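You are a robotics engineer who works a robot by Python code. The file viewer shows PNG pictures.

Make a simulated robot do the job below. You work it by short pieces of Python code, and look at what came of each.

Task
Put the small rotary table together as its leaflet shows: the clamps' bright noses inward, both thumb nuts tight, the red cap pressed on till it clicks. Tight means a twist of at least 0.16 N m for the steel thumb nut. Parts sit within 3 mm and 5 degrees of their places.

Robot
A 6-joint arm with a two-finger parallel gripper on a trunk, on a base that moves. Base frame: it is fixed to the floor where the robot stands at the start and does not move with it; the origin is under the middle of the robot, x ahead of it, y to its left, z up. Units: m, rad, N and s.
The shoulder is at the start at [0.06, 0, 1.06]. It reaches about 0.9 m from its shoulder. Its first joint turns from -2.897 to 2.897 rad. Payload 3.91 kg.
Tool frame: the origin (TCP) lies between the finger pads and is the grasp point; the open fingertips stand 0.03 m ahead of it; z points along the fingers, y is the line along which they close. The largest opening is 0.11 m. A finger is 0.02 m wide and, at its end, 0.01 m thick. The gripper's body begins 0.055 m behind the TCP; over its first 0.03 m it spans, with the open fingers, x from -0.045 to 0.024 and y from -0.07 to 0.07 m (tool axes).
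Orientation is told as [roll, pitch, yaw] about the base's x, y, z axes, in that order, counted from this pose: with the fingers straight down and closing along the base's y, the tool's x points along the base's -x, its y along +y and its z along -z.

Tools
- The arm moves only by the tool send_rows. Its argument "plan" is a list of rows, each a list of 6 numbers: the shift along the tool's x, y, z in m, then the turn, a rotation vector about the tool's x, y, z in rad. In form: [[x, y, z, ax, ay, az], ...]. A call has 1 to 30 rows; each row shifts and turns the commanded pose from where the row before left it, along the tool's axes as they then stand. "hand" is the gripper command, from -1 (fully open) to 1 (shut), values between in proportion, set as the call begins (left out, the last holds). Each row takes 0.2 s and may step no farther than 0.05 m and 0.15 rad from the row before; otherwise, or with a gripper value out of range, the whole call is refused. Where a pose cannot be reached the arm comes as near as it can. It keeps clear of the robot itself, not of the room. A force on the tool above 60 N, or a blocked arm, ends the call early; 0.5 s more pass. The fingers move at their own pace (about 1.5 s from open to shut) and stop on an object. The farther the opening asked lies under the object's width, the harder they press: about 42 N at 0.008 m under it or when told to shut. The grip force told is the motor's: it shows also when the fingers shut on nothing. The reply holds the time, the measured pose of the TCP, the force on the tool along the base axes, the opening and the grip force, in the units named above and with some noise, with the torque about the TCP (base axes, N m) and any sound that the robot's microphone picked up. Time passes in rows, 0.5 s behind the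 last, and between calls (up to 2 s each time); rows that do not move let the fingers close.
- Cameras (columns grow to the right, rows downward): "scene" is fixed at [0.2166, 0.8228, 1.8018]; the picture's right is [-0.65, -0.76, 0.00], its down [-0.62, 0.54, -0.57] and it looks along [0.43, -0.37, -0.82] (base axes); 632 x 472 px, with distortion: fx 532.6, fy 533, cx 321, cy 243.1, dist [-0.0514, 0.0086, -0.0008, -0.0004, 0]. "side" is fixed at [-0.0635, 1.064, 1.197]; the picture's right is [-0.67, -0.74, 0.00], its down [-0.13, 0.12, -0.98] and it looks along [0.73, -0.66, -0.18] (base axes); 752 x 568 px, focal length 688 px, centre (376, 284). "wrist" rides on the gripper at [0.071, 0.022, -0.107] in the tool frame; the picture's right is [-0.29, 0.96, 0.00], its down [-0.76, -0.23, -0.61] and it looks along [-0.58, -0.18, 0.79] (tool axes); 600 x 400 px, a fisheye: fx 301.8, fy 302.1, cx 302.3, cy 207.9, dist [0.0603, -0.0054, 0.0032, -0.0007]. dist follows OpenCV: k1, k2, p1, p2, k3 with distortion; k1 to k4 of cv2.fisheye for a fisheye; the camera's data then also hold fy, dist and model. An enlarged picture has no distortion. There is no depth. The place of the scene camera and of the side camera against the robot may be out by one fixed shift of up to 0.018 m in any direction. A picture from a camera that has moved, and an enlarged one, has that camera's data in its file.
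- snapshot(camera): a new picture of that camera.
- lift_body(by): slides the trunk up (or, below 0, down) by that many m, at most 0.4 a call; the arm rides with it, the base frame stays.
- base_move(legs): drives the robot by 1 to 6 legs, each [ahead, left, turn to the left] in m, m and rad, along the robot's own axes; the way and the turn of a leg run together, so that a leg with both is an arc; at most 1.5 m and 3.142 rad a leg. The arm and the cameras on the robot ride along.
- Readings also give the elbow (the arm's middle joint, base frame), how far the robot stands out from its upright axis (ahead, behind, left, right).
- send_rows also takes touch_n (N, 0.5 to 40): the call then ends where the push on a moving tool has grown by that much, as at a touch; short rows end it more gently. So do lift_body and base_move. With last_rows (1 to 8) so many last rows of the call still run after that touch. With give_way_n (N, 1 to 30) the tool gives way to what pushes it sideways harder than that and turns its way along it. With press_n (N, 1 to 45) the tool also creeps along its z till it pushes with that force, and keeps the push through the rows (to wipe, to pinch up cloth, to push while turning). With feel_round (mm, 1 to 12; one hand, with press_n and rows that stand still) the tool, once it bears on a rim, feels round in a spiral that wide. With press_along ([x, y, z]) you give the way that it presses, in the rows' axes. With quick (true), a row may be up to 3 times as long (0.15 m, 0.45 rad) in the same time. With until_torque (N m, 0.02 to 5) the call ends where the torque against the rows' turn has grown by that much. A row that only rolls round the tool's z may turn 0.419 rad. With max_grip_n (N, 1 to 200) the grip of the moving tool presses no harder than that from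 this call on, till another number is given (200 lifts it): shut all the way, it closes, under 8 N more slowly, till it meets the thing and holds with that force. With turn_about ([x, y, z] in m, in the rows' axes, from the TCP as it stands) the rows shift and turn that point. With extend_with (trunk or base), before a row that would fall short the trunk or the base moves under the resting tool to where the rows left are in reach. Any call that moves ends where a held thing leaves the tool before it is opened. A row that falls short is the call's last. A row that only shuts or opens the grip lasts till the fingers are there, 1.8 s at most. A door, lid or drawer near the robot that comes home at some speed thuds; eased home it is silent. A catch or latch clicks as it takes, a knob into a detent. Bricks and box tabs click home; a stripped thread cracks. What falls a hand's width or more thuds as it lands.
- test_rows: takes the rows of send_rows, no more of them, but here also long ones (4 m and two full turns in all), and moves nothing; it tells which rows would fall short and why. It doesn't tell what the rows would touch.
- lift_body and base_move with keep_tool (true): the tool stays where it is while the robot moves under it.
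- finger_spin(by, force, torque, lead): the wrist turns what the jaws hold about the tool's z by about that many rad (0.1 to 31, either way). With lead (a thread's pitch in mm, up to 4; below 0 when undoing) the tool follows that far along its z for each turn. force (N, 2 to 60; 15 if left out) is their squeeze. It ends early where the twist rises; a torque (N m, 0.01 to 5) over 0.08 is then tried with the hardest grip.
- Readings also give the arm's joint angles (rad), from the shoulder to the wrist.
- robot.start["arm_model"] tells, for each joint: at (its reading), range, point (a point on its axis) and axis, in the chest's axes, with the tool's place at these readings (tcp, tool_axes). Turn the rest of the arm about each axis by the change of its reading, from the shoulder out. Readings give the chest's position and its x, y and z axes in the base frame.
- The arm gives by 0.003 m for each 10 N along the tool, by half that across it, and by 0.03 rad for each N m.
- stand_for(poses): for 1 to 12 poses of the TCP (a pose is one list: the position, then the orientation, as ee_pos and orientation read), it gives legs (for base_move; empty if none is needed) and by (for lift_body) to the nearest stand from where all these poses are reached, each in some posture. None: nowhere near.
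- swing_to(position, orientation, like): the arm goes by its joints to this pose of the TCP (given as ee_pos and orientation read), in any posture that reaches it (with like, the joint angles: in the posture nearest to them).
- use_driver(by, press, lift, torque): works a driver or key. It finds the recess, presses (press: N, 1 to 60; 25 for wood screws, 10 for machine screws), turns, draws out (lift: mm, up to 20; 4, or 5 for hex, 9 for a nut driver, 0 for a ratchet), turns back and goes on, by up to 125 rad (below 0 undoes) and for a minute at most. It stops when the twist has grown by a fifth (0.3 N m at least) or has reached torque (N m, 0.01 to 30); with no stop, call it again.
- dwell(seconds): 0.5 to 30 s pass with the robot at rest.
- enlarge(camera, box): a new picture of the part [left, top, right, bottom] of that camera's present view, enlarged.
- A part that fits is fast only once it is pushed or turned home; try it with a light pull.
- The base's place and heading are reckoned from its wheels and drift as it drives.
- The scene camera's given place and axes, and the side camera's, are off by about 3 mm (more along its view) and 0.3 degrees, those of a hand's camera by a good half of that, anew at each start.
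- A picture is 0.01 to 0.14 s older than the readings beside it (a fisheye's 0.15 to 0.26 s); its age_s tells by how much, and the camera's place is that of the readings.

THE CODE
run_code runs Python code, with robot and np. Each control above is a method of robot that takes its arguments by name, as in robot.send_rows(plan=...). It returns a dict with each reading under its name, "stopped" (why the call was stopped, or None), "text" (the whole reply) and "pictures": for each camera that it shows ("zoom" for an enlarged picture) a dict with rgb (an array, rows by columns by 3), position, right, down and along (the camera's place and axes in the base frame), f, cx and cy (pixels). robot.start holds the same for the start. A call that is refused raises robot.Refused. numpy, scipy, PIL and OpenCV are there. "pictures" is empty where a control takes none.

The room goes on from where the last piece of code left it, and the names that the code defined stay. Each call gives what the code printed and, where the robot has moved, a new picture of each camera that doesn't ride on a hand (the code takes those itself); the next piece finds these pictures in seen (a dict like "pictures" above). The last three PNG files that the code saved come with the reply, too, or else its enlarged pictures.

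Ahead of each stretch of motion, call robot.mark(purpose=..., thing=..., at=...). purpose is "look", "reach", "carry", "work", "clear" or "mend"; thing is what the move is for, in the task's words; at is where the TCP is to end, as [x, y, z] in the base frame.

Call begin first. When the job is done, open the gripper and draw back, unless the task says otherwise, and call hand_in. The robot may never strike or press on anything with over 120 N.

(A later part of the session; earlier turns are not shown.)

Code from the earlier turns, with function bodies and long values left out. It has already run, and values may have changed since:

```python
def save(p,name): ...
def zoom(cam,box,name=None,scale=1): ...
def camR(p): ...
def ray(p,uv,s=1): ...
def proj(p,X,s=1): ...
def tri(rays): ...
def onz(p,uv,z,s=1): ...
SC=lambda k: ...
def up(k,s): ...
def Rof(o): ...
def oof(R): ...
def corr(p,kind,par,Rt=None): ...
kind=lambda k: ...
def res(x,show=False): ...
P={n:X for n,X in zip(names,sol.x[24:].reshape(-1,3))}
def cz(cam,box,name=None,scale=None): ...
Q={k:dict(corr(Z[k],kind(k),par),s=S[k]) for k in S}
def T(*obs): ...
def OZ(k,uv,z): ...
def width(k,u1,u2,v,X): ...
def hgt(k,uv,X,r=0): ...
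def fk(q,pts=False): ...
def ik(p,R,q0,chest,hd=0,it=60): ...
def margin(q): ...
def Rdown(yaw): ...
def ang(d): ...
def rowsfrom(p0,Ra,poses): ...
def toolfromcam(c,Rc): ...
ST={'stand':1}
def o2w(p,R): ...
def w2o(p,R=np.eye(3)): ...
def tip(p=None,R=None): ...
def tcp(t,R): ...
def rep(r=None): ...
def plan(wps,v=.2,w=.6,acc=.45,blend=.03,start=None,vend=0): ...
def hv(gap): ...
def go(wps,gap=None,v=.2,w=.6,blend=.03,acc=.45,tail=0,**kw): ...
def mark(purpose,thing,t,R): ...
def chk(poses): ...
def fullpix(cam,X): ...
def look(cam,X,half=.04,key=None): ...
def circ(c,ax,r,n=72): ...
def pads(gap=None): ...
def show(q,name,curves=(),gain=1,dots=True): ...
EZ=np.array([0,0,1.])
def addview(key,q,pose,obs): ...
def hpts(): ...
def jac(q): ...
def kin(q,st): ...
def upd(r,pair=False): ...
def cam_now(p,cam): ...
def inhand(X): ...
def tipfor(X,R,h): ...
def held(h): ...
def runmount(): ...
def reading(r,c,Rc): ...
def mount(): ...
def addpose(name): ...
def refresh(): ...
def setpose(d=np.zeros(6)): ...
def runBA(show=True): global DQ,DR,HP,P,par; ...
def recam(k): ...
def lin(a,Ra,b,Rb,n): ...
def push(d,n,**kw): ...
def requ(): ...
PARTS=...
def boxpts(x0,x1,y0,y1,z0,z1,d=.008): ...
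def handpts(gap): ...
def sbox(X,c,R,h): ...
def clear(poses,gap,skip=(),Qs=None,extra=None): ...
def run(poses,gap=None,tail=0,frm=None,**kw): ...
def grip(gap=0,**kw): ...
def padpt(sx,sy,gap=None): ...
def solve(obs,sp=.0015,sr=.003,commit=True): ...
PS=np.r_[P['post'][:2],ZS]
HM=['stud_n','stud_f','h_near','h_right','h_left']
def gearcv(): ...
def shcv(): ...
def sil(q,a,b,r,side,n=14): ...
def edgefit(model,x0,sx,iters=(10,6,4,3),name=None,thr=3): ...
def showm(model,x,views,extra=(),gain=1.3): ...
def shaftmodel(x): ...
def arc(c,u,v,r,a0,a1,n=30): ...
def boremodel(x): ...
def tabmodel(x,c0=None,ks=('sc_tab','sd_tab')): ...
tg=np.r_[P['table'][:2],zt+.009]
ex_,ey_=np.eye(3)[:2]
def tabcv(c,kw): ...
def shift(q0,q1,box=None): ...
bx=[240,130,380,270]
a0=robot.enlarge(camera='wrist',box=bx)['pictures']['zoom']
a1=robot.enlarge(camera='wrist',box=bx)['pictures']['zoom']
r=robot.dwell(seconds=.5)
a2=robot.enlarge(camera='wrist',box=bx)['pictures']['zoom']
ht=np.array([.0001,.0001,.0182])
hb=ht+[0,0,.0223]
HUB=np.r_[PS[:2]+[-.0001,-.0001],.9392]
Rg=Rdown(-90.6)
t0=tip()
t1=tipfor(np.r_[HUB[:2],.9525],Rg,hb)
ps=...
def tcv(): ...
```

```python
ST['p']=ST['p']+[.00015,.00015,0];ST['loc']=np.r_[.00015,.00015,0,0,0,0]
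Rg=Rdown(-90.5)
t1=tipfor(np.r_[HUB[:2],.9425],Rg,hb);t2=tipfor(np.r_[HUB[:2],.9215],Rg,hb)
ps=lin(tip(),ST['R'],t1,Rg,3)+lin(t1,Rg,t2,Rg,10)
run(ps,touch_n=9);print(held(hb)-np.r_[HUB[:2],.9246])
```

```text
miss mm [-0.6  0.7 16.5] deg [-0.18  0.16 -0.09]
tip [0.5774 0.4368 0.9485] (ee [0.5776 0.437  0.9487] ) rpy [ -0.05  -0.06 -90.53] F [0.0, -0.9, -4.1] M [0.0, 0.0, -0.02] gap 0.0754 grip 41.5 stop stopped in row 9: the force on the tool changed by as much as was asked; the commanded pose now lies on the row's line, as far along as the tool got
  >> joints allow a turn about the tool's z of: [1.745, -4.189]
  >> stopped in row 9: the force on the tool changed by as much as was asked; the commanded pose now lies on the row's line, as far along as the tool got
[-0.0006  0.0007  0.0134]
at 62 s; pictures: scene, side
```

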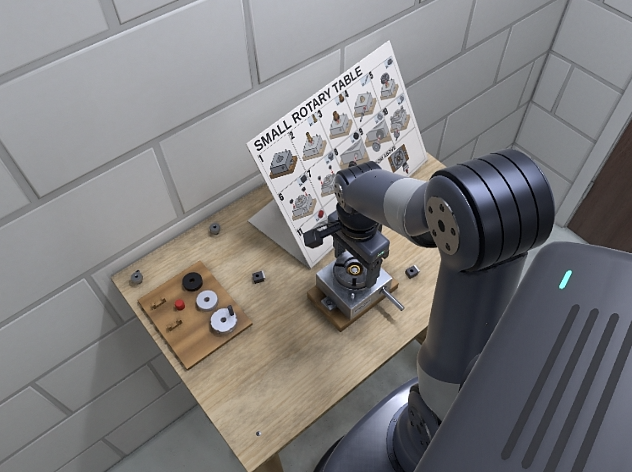

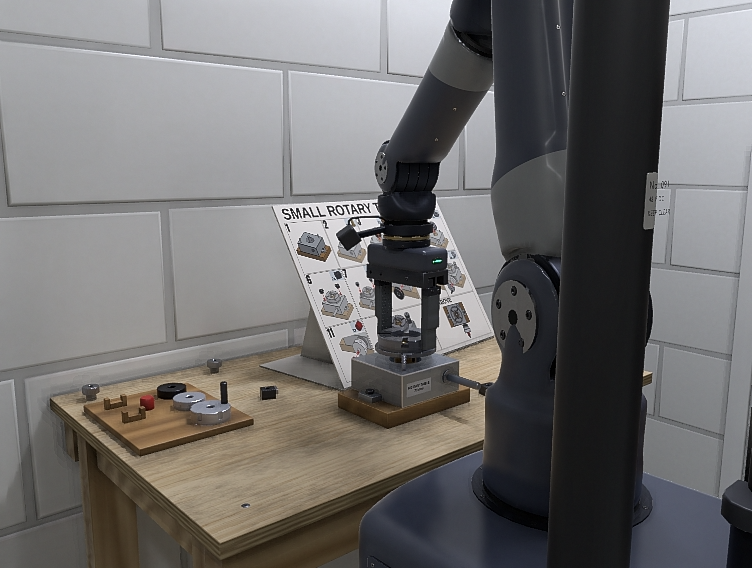

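```python
show(look('wrist',HUB+[0,0,.005],.028,'b'),'z1.png',[circ(HUB,EZ,.0147),circ(held(ht+[0,0,.0100]),EZ,.0155)],gain=1.5)
show(look('scene',HUB+[0,0,.008],.03,'c'),'z2.png',[circ(HUB,EZ,.0147),circ(held(ht+[0,0,.0100]),EZ,.0155)],gain=1.3)
show(look('side',PS+[0,0,-.003],.04,'a'),'z3.png',tcv(),gain=1.3)
```

```text
at 62 s; pictures: z1.png, z2.png, z3.png
```

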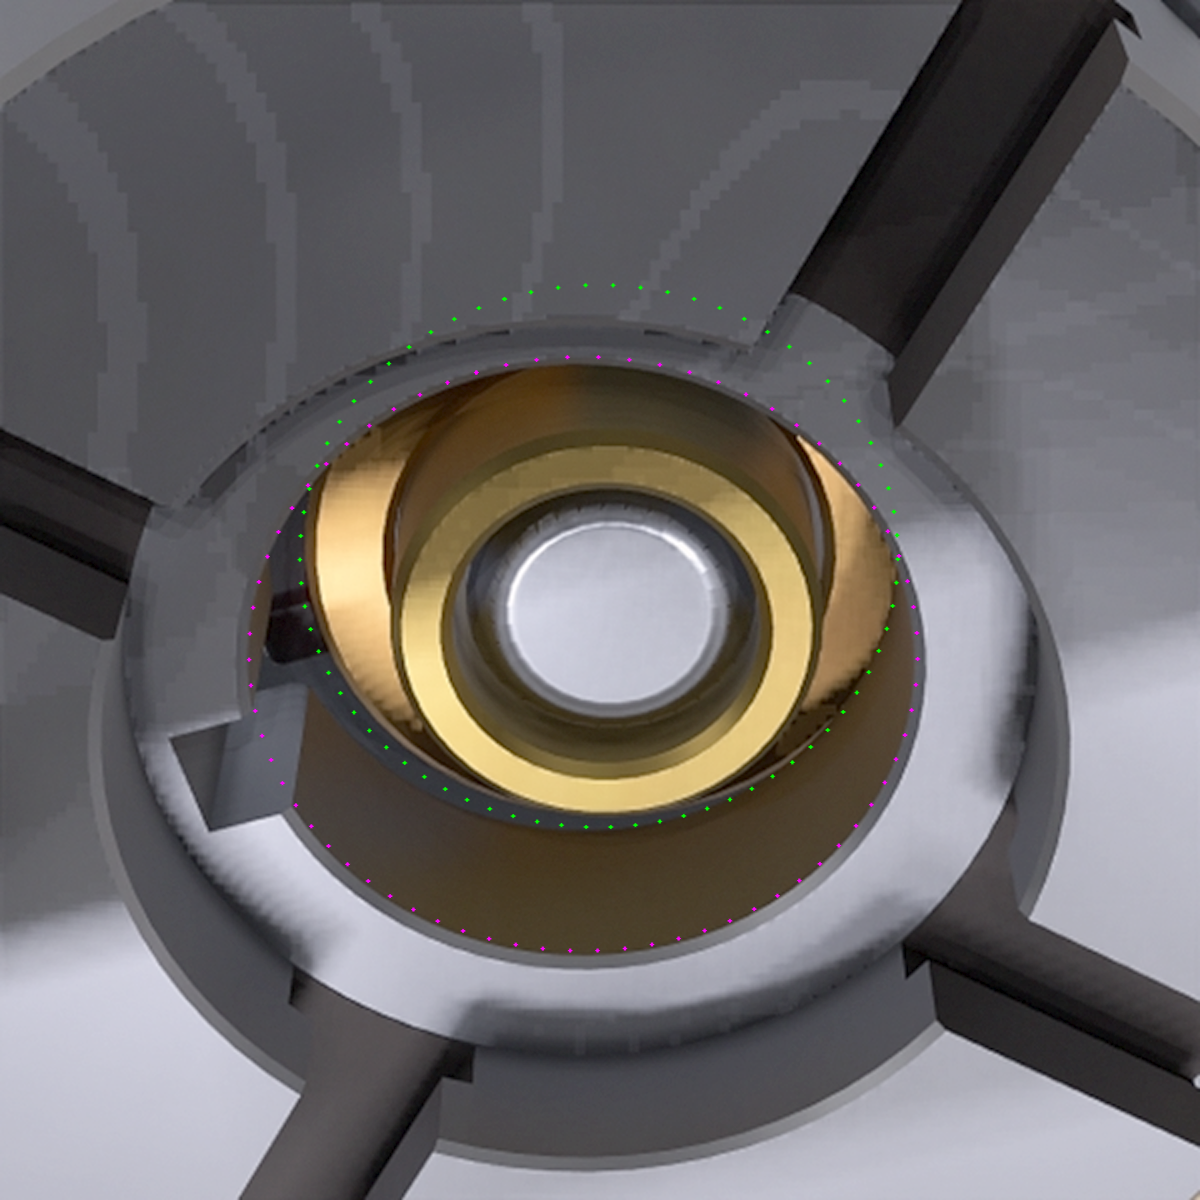

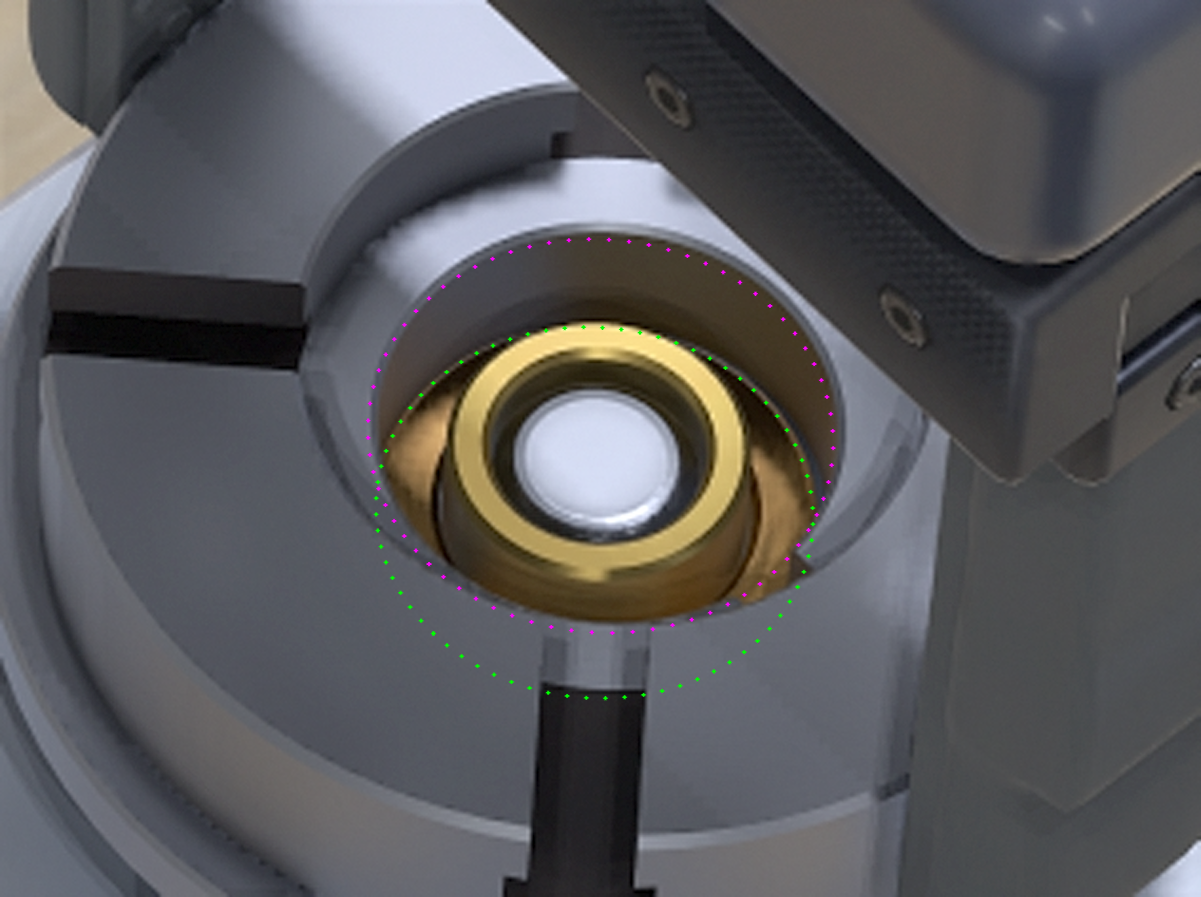

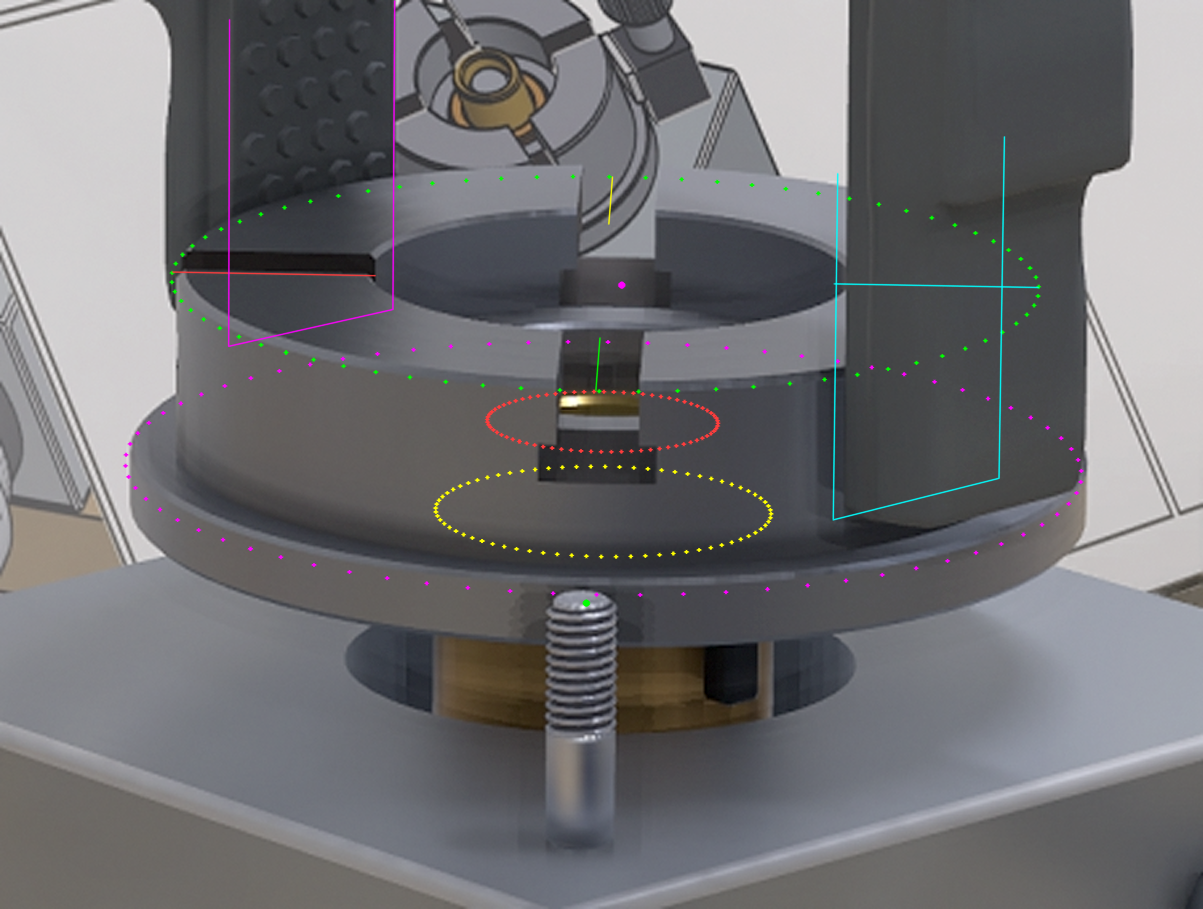

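```python
t1=tip()+[.0008,0,.0003];t2=t1-[0,0,.018]
ps=lin(tip(),ST['R'],t1,Rg,2)+lin(t1,Rg,t2,Rg,9)
run(ps,touch_n=10);print(held(hb)-np.r_[HUB[:2],.9246])
```

```text
miss mm [-0.9  1.3 17.8] deg [-0.18  0.16 -0.13]
tip [0.5773 0.4381 0.9486] (ee [0.5777 0.4375 0.9492] ) rpy [ -0.06  -0.06 -90.54] F [-0.5, -0.7, -5.7] M [0.0, 0.01, -0.02] gap 0.0754 grip 42.2 stop stopped in row 6: the force on the tool changed by as much as was asked; the commanded pose now lies on the row's line, as far along as the tool got
  >> joints allow a turn about the tool's z of: [1.745, -4.189]
  >> stopped in row 6: the force on the tool changed by as much as was asked; the commanded pose now lies on the row's line, as far along as the tool got
[-0.0007  0.0019  0.0135]
at 63 s; pictures: scene, side
```

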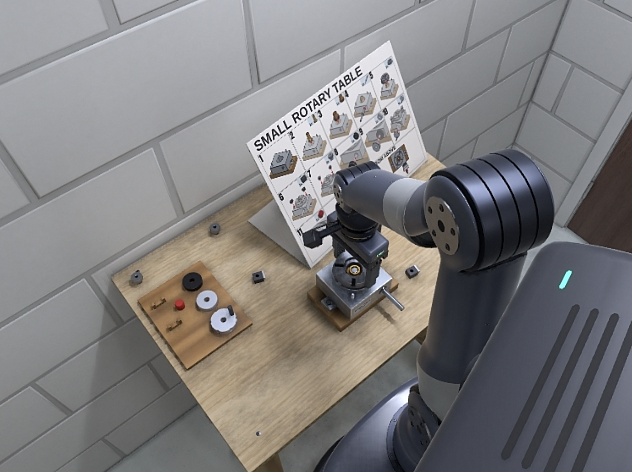

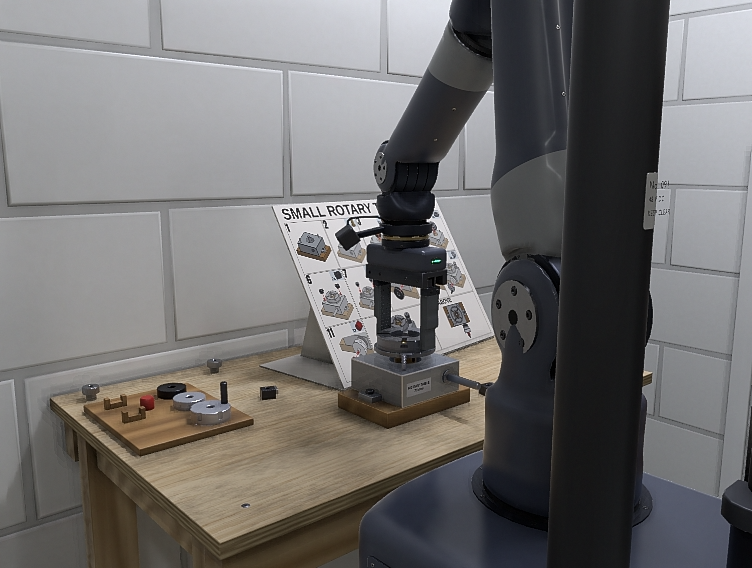

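```python
Q['a0'],Q['b0'],Q['c0']=Q['a'],Q['b'],Q['c']
show(look('wrist',HUB+[0,0,.005],.028,'b'),'z1.png',[],gain=1.5)
look('scene',PS+[0,0,.005],.05,'c');look('side',PS+[0,0,-.003],.04,'a')
def tm2(x,ks='ac'):
    c=np.r_[HUB[:2],.9388]+x[:3];o=[]
    for k in ks:
        a=ang(Q[k]['position']-c)
        o+=[(k,arc(c+[0,0,.0004],ex_,ey_,.0418,a-80,a+20,30))]
    o+=[(ks[0],sil(Q[ks[0]],c+[0,0,.001],c+[0,0,.005],.04186,s,6)) for s in(1,-1)]
    a=ang(Q[ks[1]]['position']-c)
    o+=[(ks[1],arc(c+[0,0,.005],ex_,ey_,.0418,a-115,a-85,10))]
    return o
x=edgefit(tm2,[-.0005,.0005,0],[.002]*3,iters=(8,5,3))
show(Q['a'],'z2.png',[np.repeat(X,4,0) for k,X in tm2(x) if k=='a'],gain=1.3);show(Q['c'],'z3.png',[np.repeat(X,4,0) for k,X in tm2(x) if k=='c'],gain=1.3)
```

```text
n 75 med 0.31 in 0.85 x [-0.23  1.34  0.07]
at 63 s; pictures: z1.png, z2.png, z3.png
```

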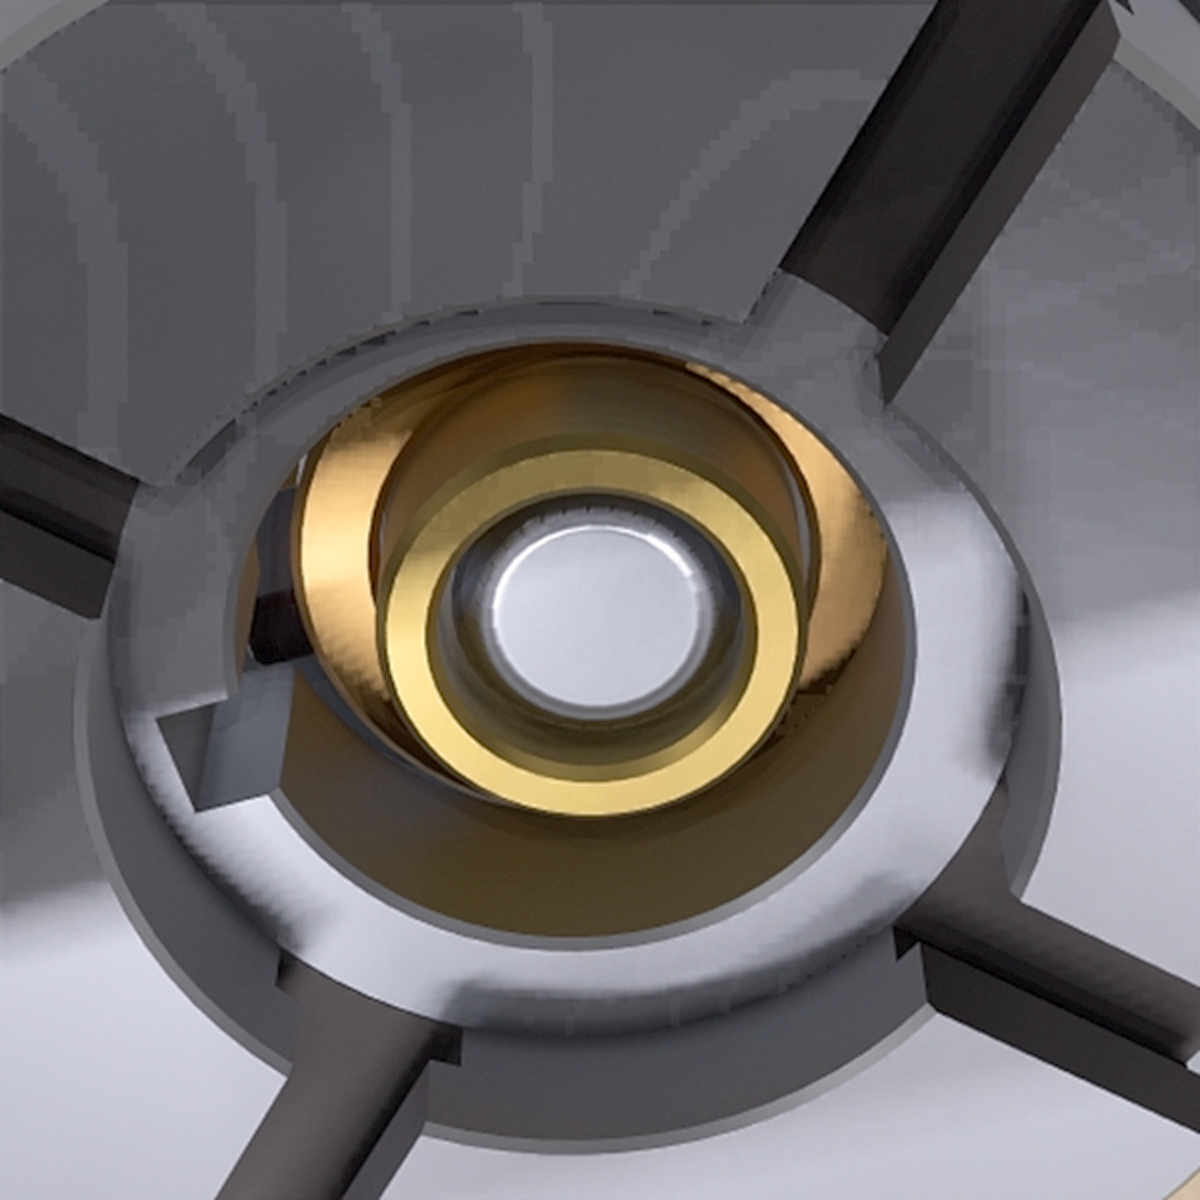

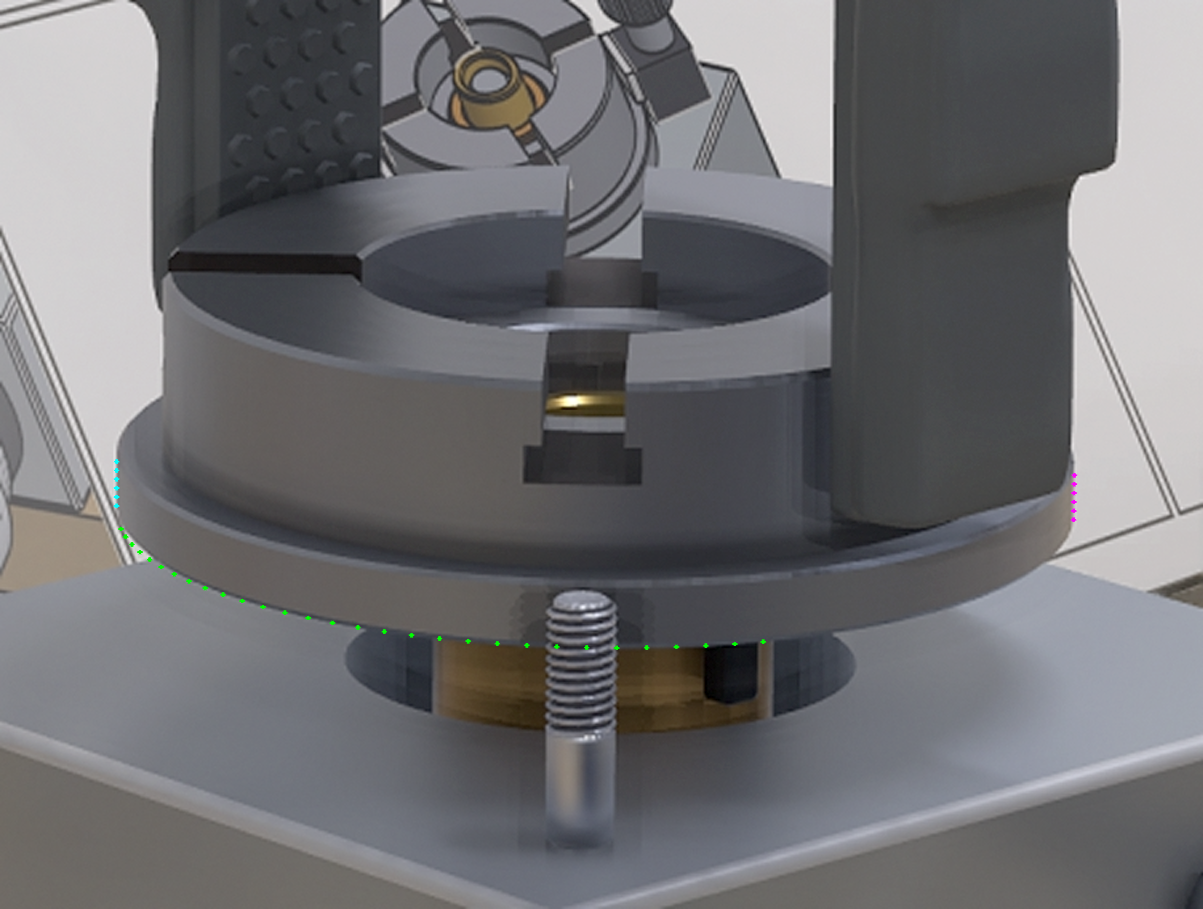

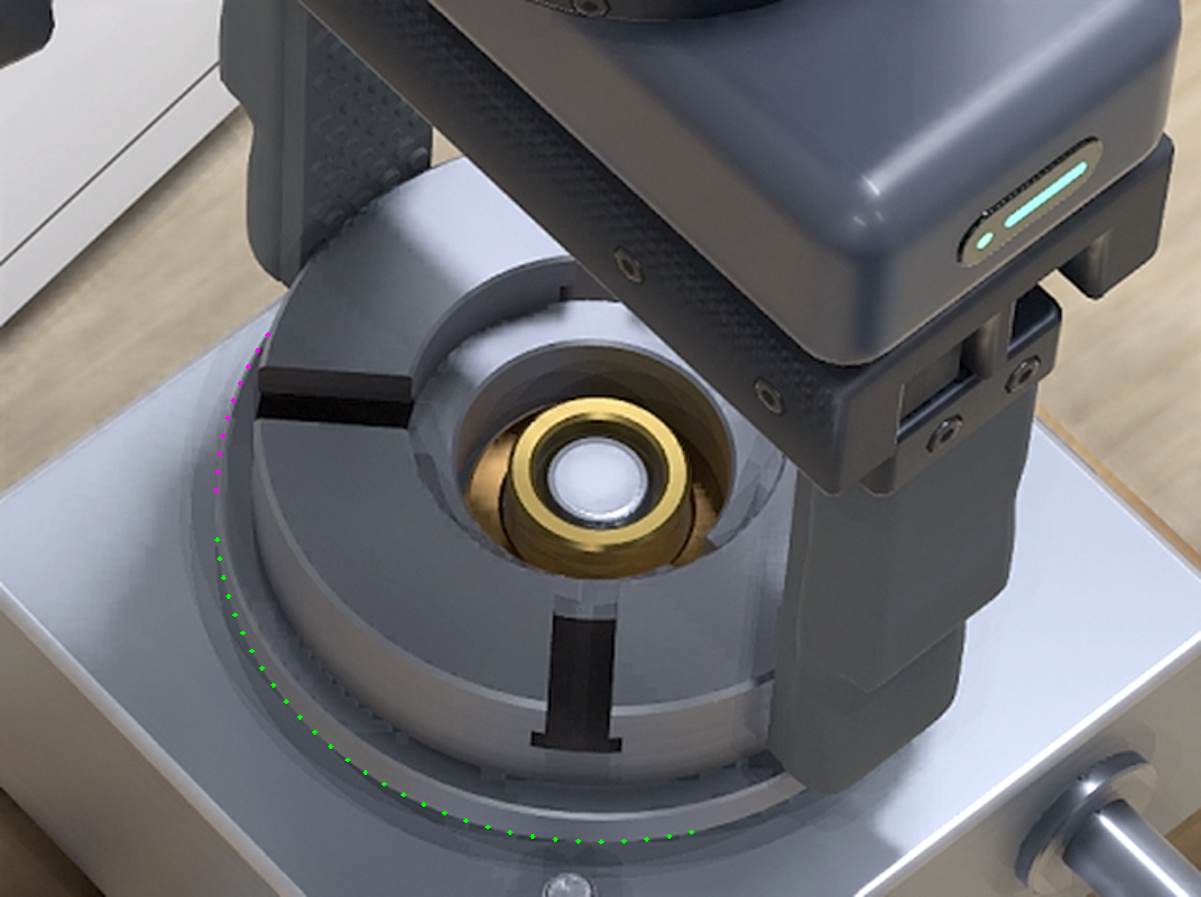

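```python
t1=tip()+[.0003,-.0013,0]
ps=lin(tip(),ST['R'],t1,ST['R'],5)
run(ps,tail=6,press_n=6);setpose(ST['loc']);print(held(hb)-np.r_[HUB[:2],.9246])
```

```text
miss mm [0.3 0.1 0.6] deg [-0.13 -0.02  0.06]
tip [0.5778 0.4368 0.949 ] (ee [0.5777 0.437  0.9491] ) rpy [ -0.05  -0.11 -90.52] F [-0.3, 1.8, 1.5] M [0.01, -0.04, 0.05] gap 0.0754 grip 41.3 stop None
  >> mean force: [0.84, 2.0, 0.98]
  >> joints allow a turn about the tool's z of: [1.745, -4.189]
[-0.0001  0.0007  0.0141]
at 66 s; pictures: scene, side
```

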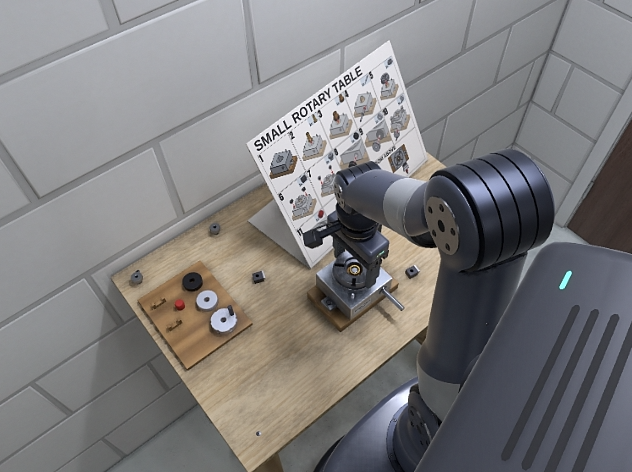

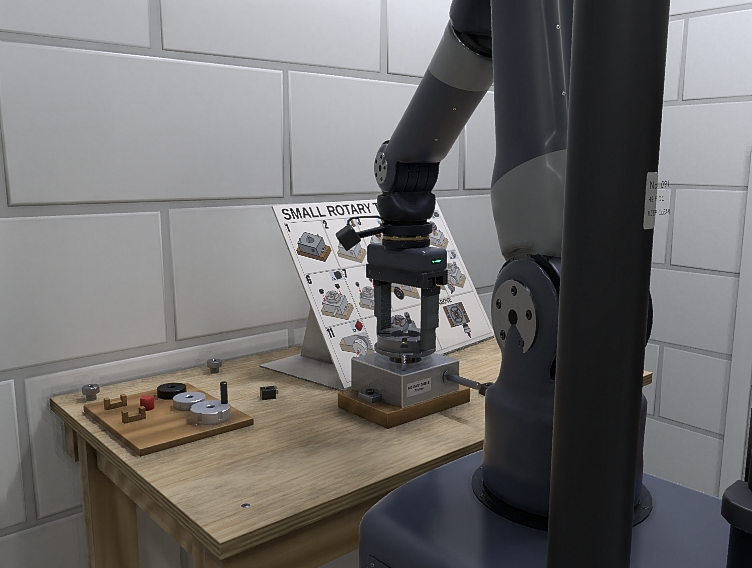

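```python
show(look('wrist',HUB+[0,0,.005],.028,'b'),'z1.png',[],gain=1.5)
look('scene',PS+[0,0,.005],.05,'c');look('side',PS+[0,0,-.003],.04,'a')
x=edgefit(tm2,[-.0003,.0007,0],[.002]*3,iters=(8,5,3))
```

```text
n 75 med 0.54 in 0.83 x [-0.15  0.81 -0.05]
at 66 s; pictures: z1.png
```

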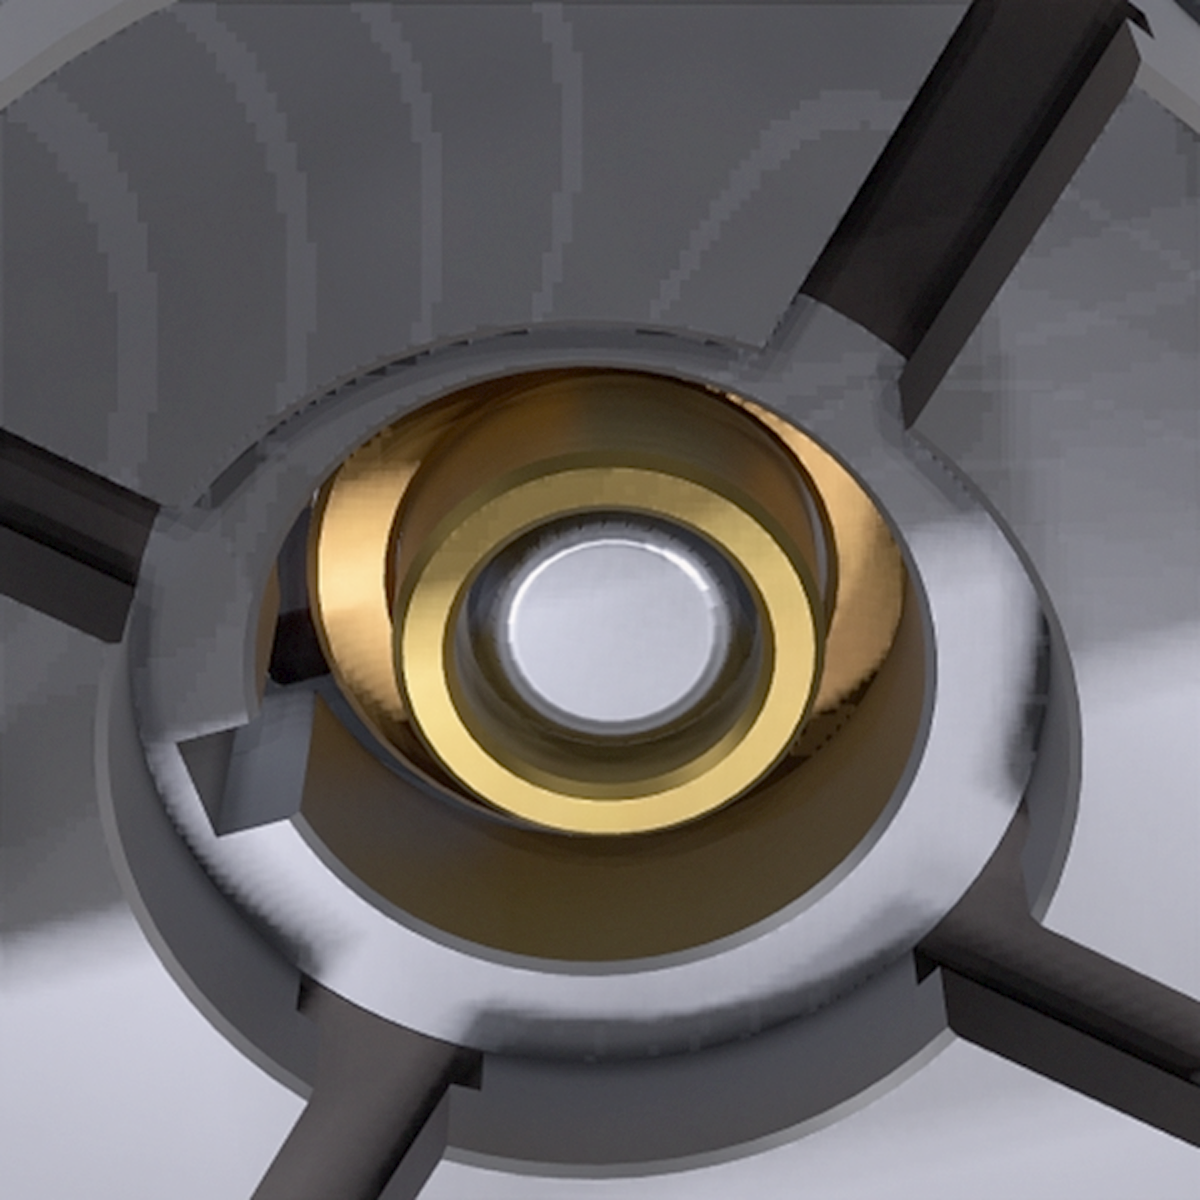

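```python
t1=tip()+[.0007,-.0013,0]
ps=lin(tip(),ST['R'],t1,ST['R'],5)
run(ps,tail=7,press_n=5);setpose(ST['loc']);print(held(hb)-np.r_[HUB[:2],.9246])
```

```text
miss mm [ -0.4  -0.3 -13.5] deg [ 0.22  0.06 -0.17]
tip [0.5782 0.4353 0.9358] (ee [0.5784 0.4345 0.9361] ) rpy [ -0.05  -0.12 -90.54] F [1.3, 2.6, -2.9] M [0.09, 0.08, -0.04] gap 0.0754 grip 42.6 stop None
  >> mean force: [0.42, 2.05, -4.77]
  >> joints allow a turn about the tool's z of: [1.745, -4.189]
[ 0.0001 -0.0008  0.0007]
at 68 s; pictures: scene, side
```

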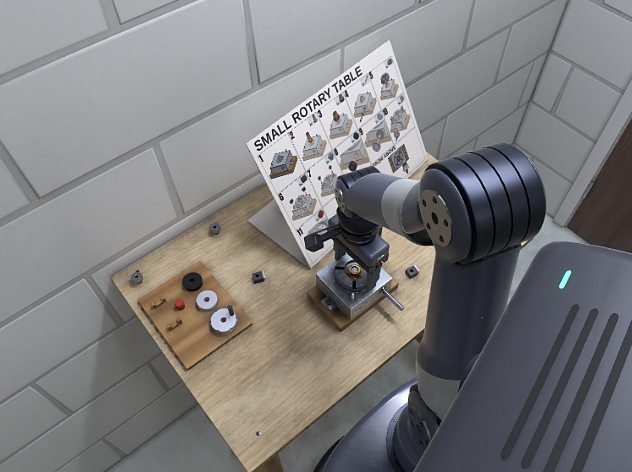

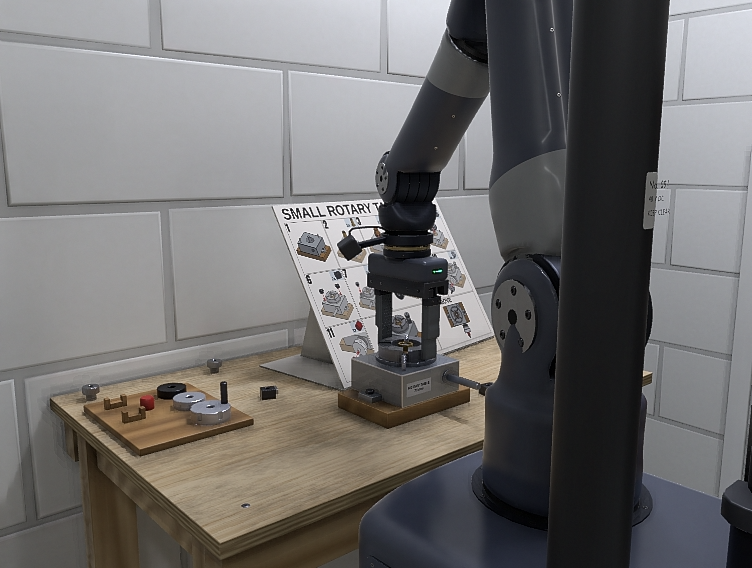

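```python
push([0,.0003,-.004],3,touch_n=6);print(held(hb)-np.r_[HUB[:2],.9246])
t0=tip();mark('clear','slotted table',t0+[0,0,.045],ST['R'])
grip(.088)
cv_=tabcv(np.r_[HUB[:2],.9246+.0223],179)[:-2]+[circ(np.r_[HUB[:2],.9246],EZ,.0418)]
show(look('side',PS+[0,0,-.01],.04,'a'),'z1.png',cv_,gain=1.3)
show(look('wrist',HUB+[0,0,.005],.055,'b'),'z2.png',cv_,gain=1.3)
```

```text
miss mm [ 0.4 -0.9  3.4] deg [0.04 0.38 0.1 ]
tip [0.5784 0.4347 0.9352] (ee [0.5785 0.4344 0.9359] ) rpy [ -0.23   0.03 -90.62] F [0.5, 1.9, -4.5] M [0.04, -0.02, -0.02] gap 0.0754 grip 42.1 stop stopped in row 3: the force on the tool changed by as much as was asked; the commanded pose now lies on the row's line, as far along as the tool got
  >> joints allow a turn about the tool's z of: [1.745, -4.189]
  >> stopped in row 3: the force on the tool changed by as much as was asked; the commanded pose now lies on the row's line, as far along as the tool got
[ 0.0004 -0.0014  0.0001]
miss mm [-0.  -0.3 -0.2] deg [ 0.03 -0.26  0.08]
tip [0.5785 0.4345 0.935 ] (ee [0.5781 0.4346 0.935 ] ) rpy [ -0.14   0.04 -90.59] F [0.3, 0.6, -0.4] M [-0.02, 0.02, 0.03] gap 0.0879 grip 0.1 stop None
  >> mean force: [0.36, 0.63, -1.48]
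  >> joints allow a turn about the tool's z of: [1.745, -4.189]
at 70 s; pictures: scene, side, z1.png, z2.png
```

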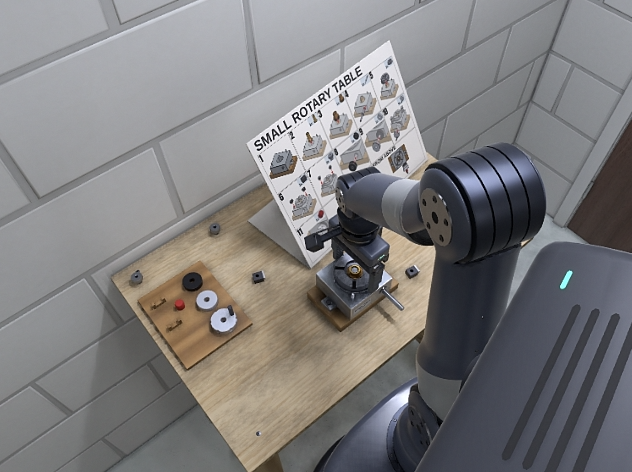

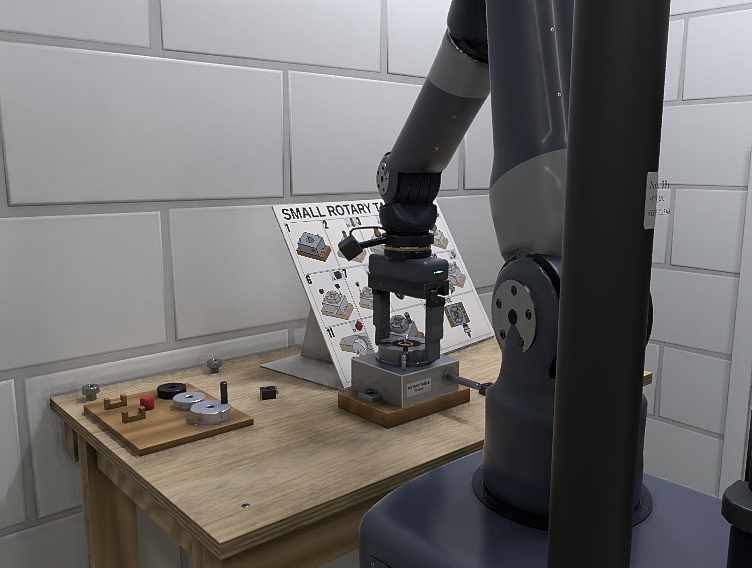

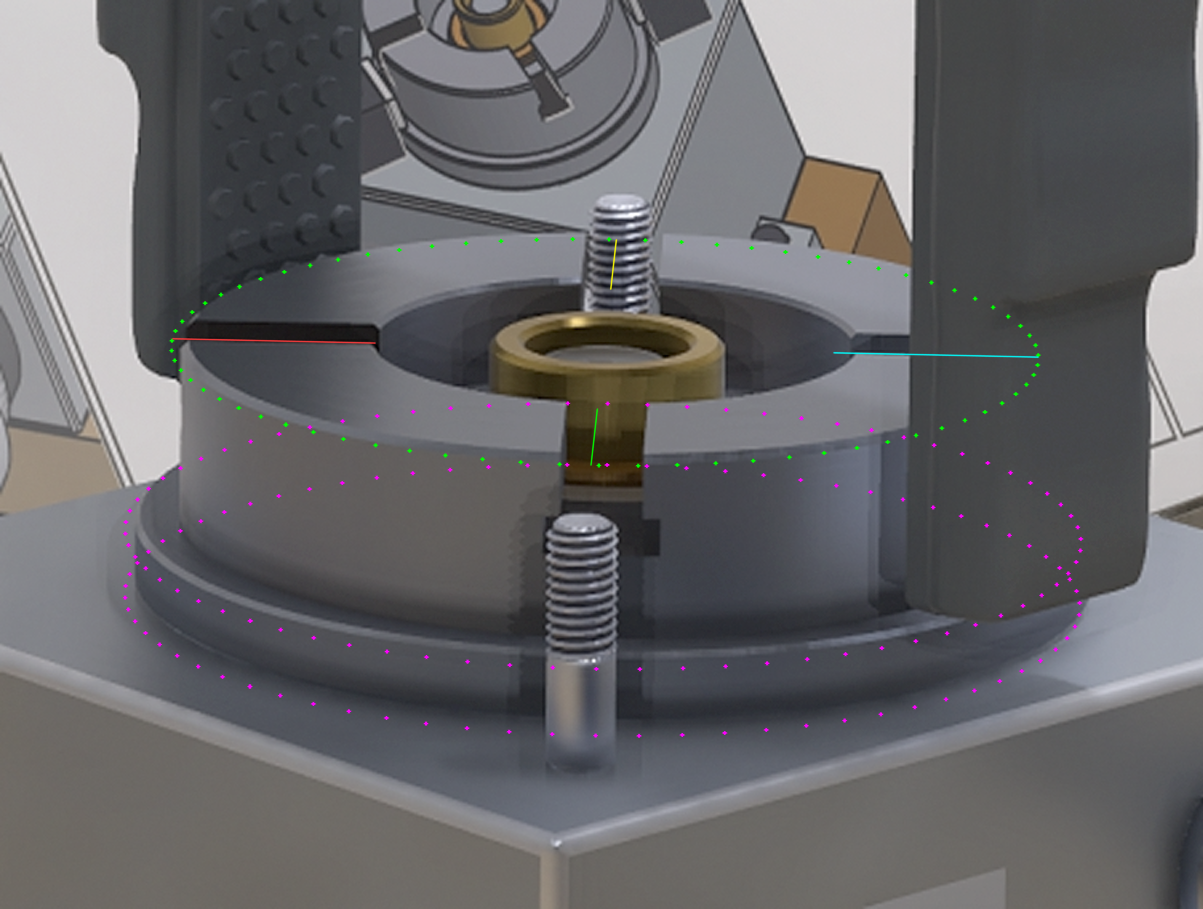

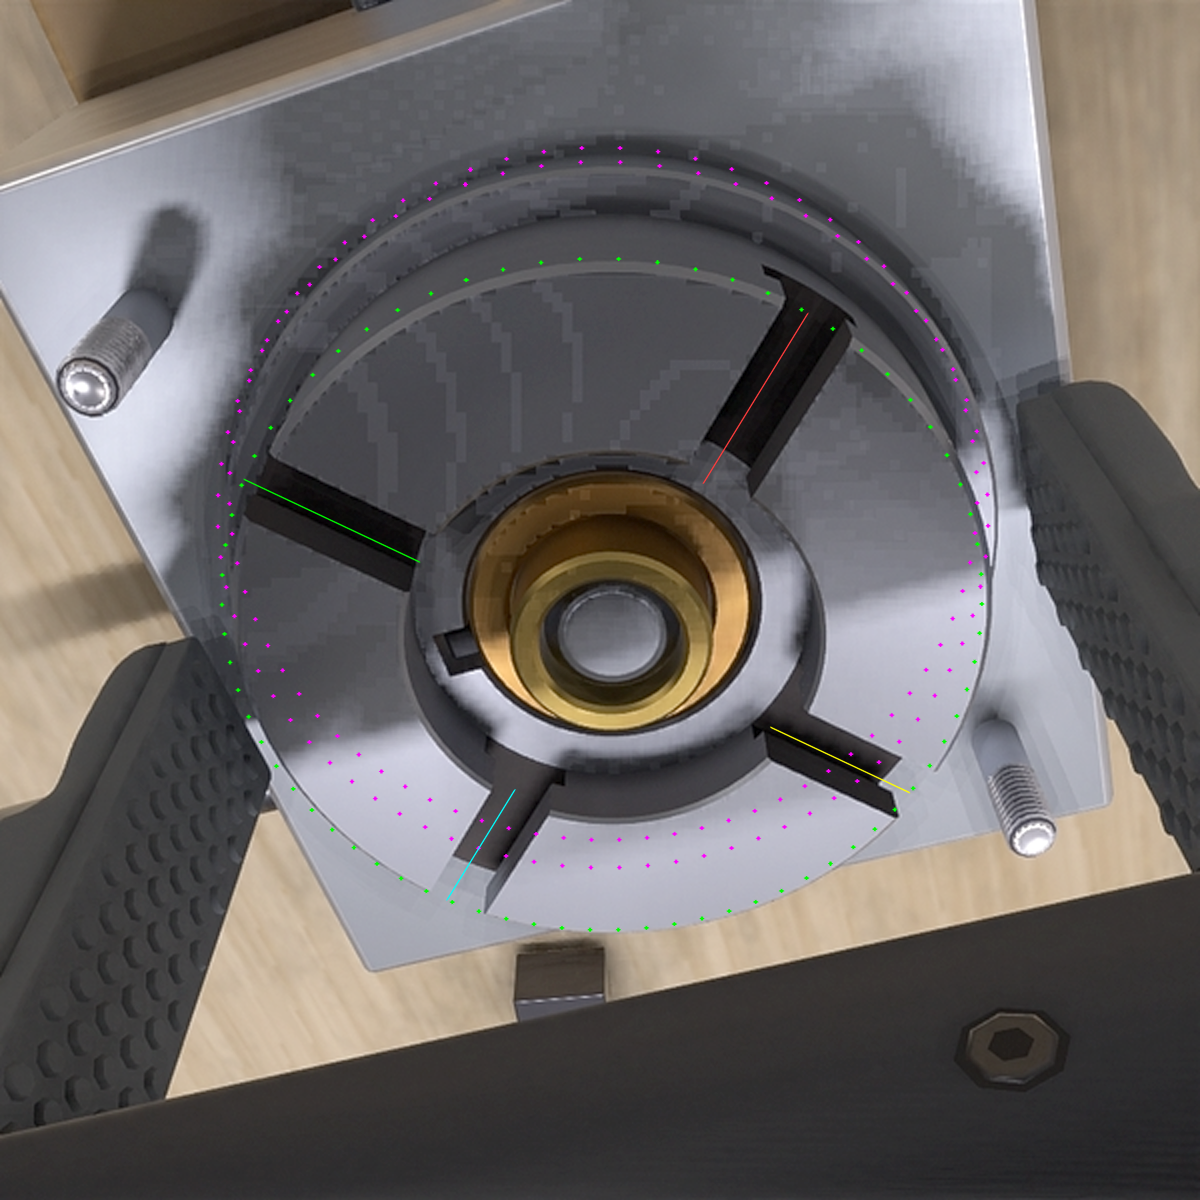

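```python
sn=OZ('b',(88,386),.9462);sf=OZ('b',(1033,837),.9462);print(sn,sf,np.linalg.norm(sn-sf)/2,(sn+sf)/2,ang(sf-sn))
def tm3(x):
    c=np.r_[HUB[:2],.9472]+np.r_[x[:2],0]
    return [('b',arc(c,ex_,ey_,x[2],a,a+50,20)) for a in(-25,-115,150)]+[('b',arc(c,ex_,ey_,x[3],-30,-150,30))]
x=edgefit(tm3,[.0008,-.0008,.0373,.021],[.002,.002,.001,.001],iters=(8,5,3))
c=np.r_[HUB[:2]+x[:2],.9462];print(c,np.linalg.norm(sn-c),np.linalg.norm(sf-c),OZ('b',(614,634),.9456))
show(Q['b'],'z1.png',[np.repeat(X,4,0) for k,X in tm3(x)]+[circ(sn,EZ,.0028),circ(sf,EZ,.0028)],gain=1.3)
show(look('scene',P['clampA']+[0,0,-.005],.022,'cA'),'z2.png',[P['clampA']],gain=1.6)
show(look('side',P['clampA']+[0,0,-.005],.022,'sA'),'z3.png',[P['clampA']],gain=1.6)
```

```text
[0.5423 0.4754 0.9462] [0.6165 0.3982 0.9462] 0.05353192460046249 [0.5794 0.4368 0.9462] -46.141252142675135
n 78 med 0.23 in 0.91 x [ 0.76 -0.78 37.34 21.57]
[0.5789 0.4355 0.9462] 0.05418966591264995 0.05290490323587451 [0.5796 0.4366 0.9456]
at 70 s; pictures: z1.png, z2.png, z3.png
```

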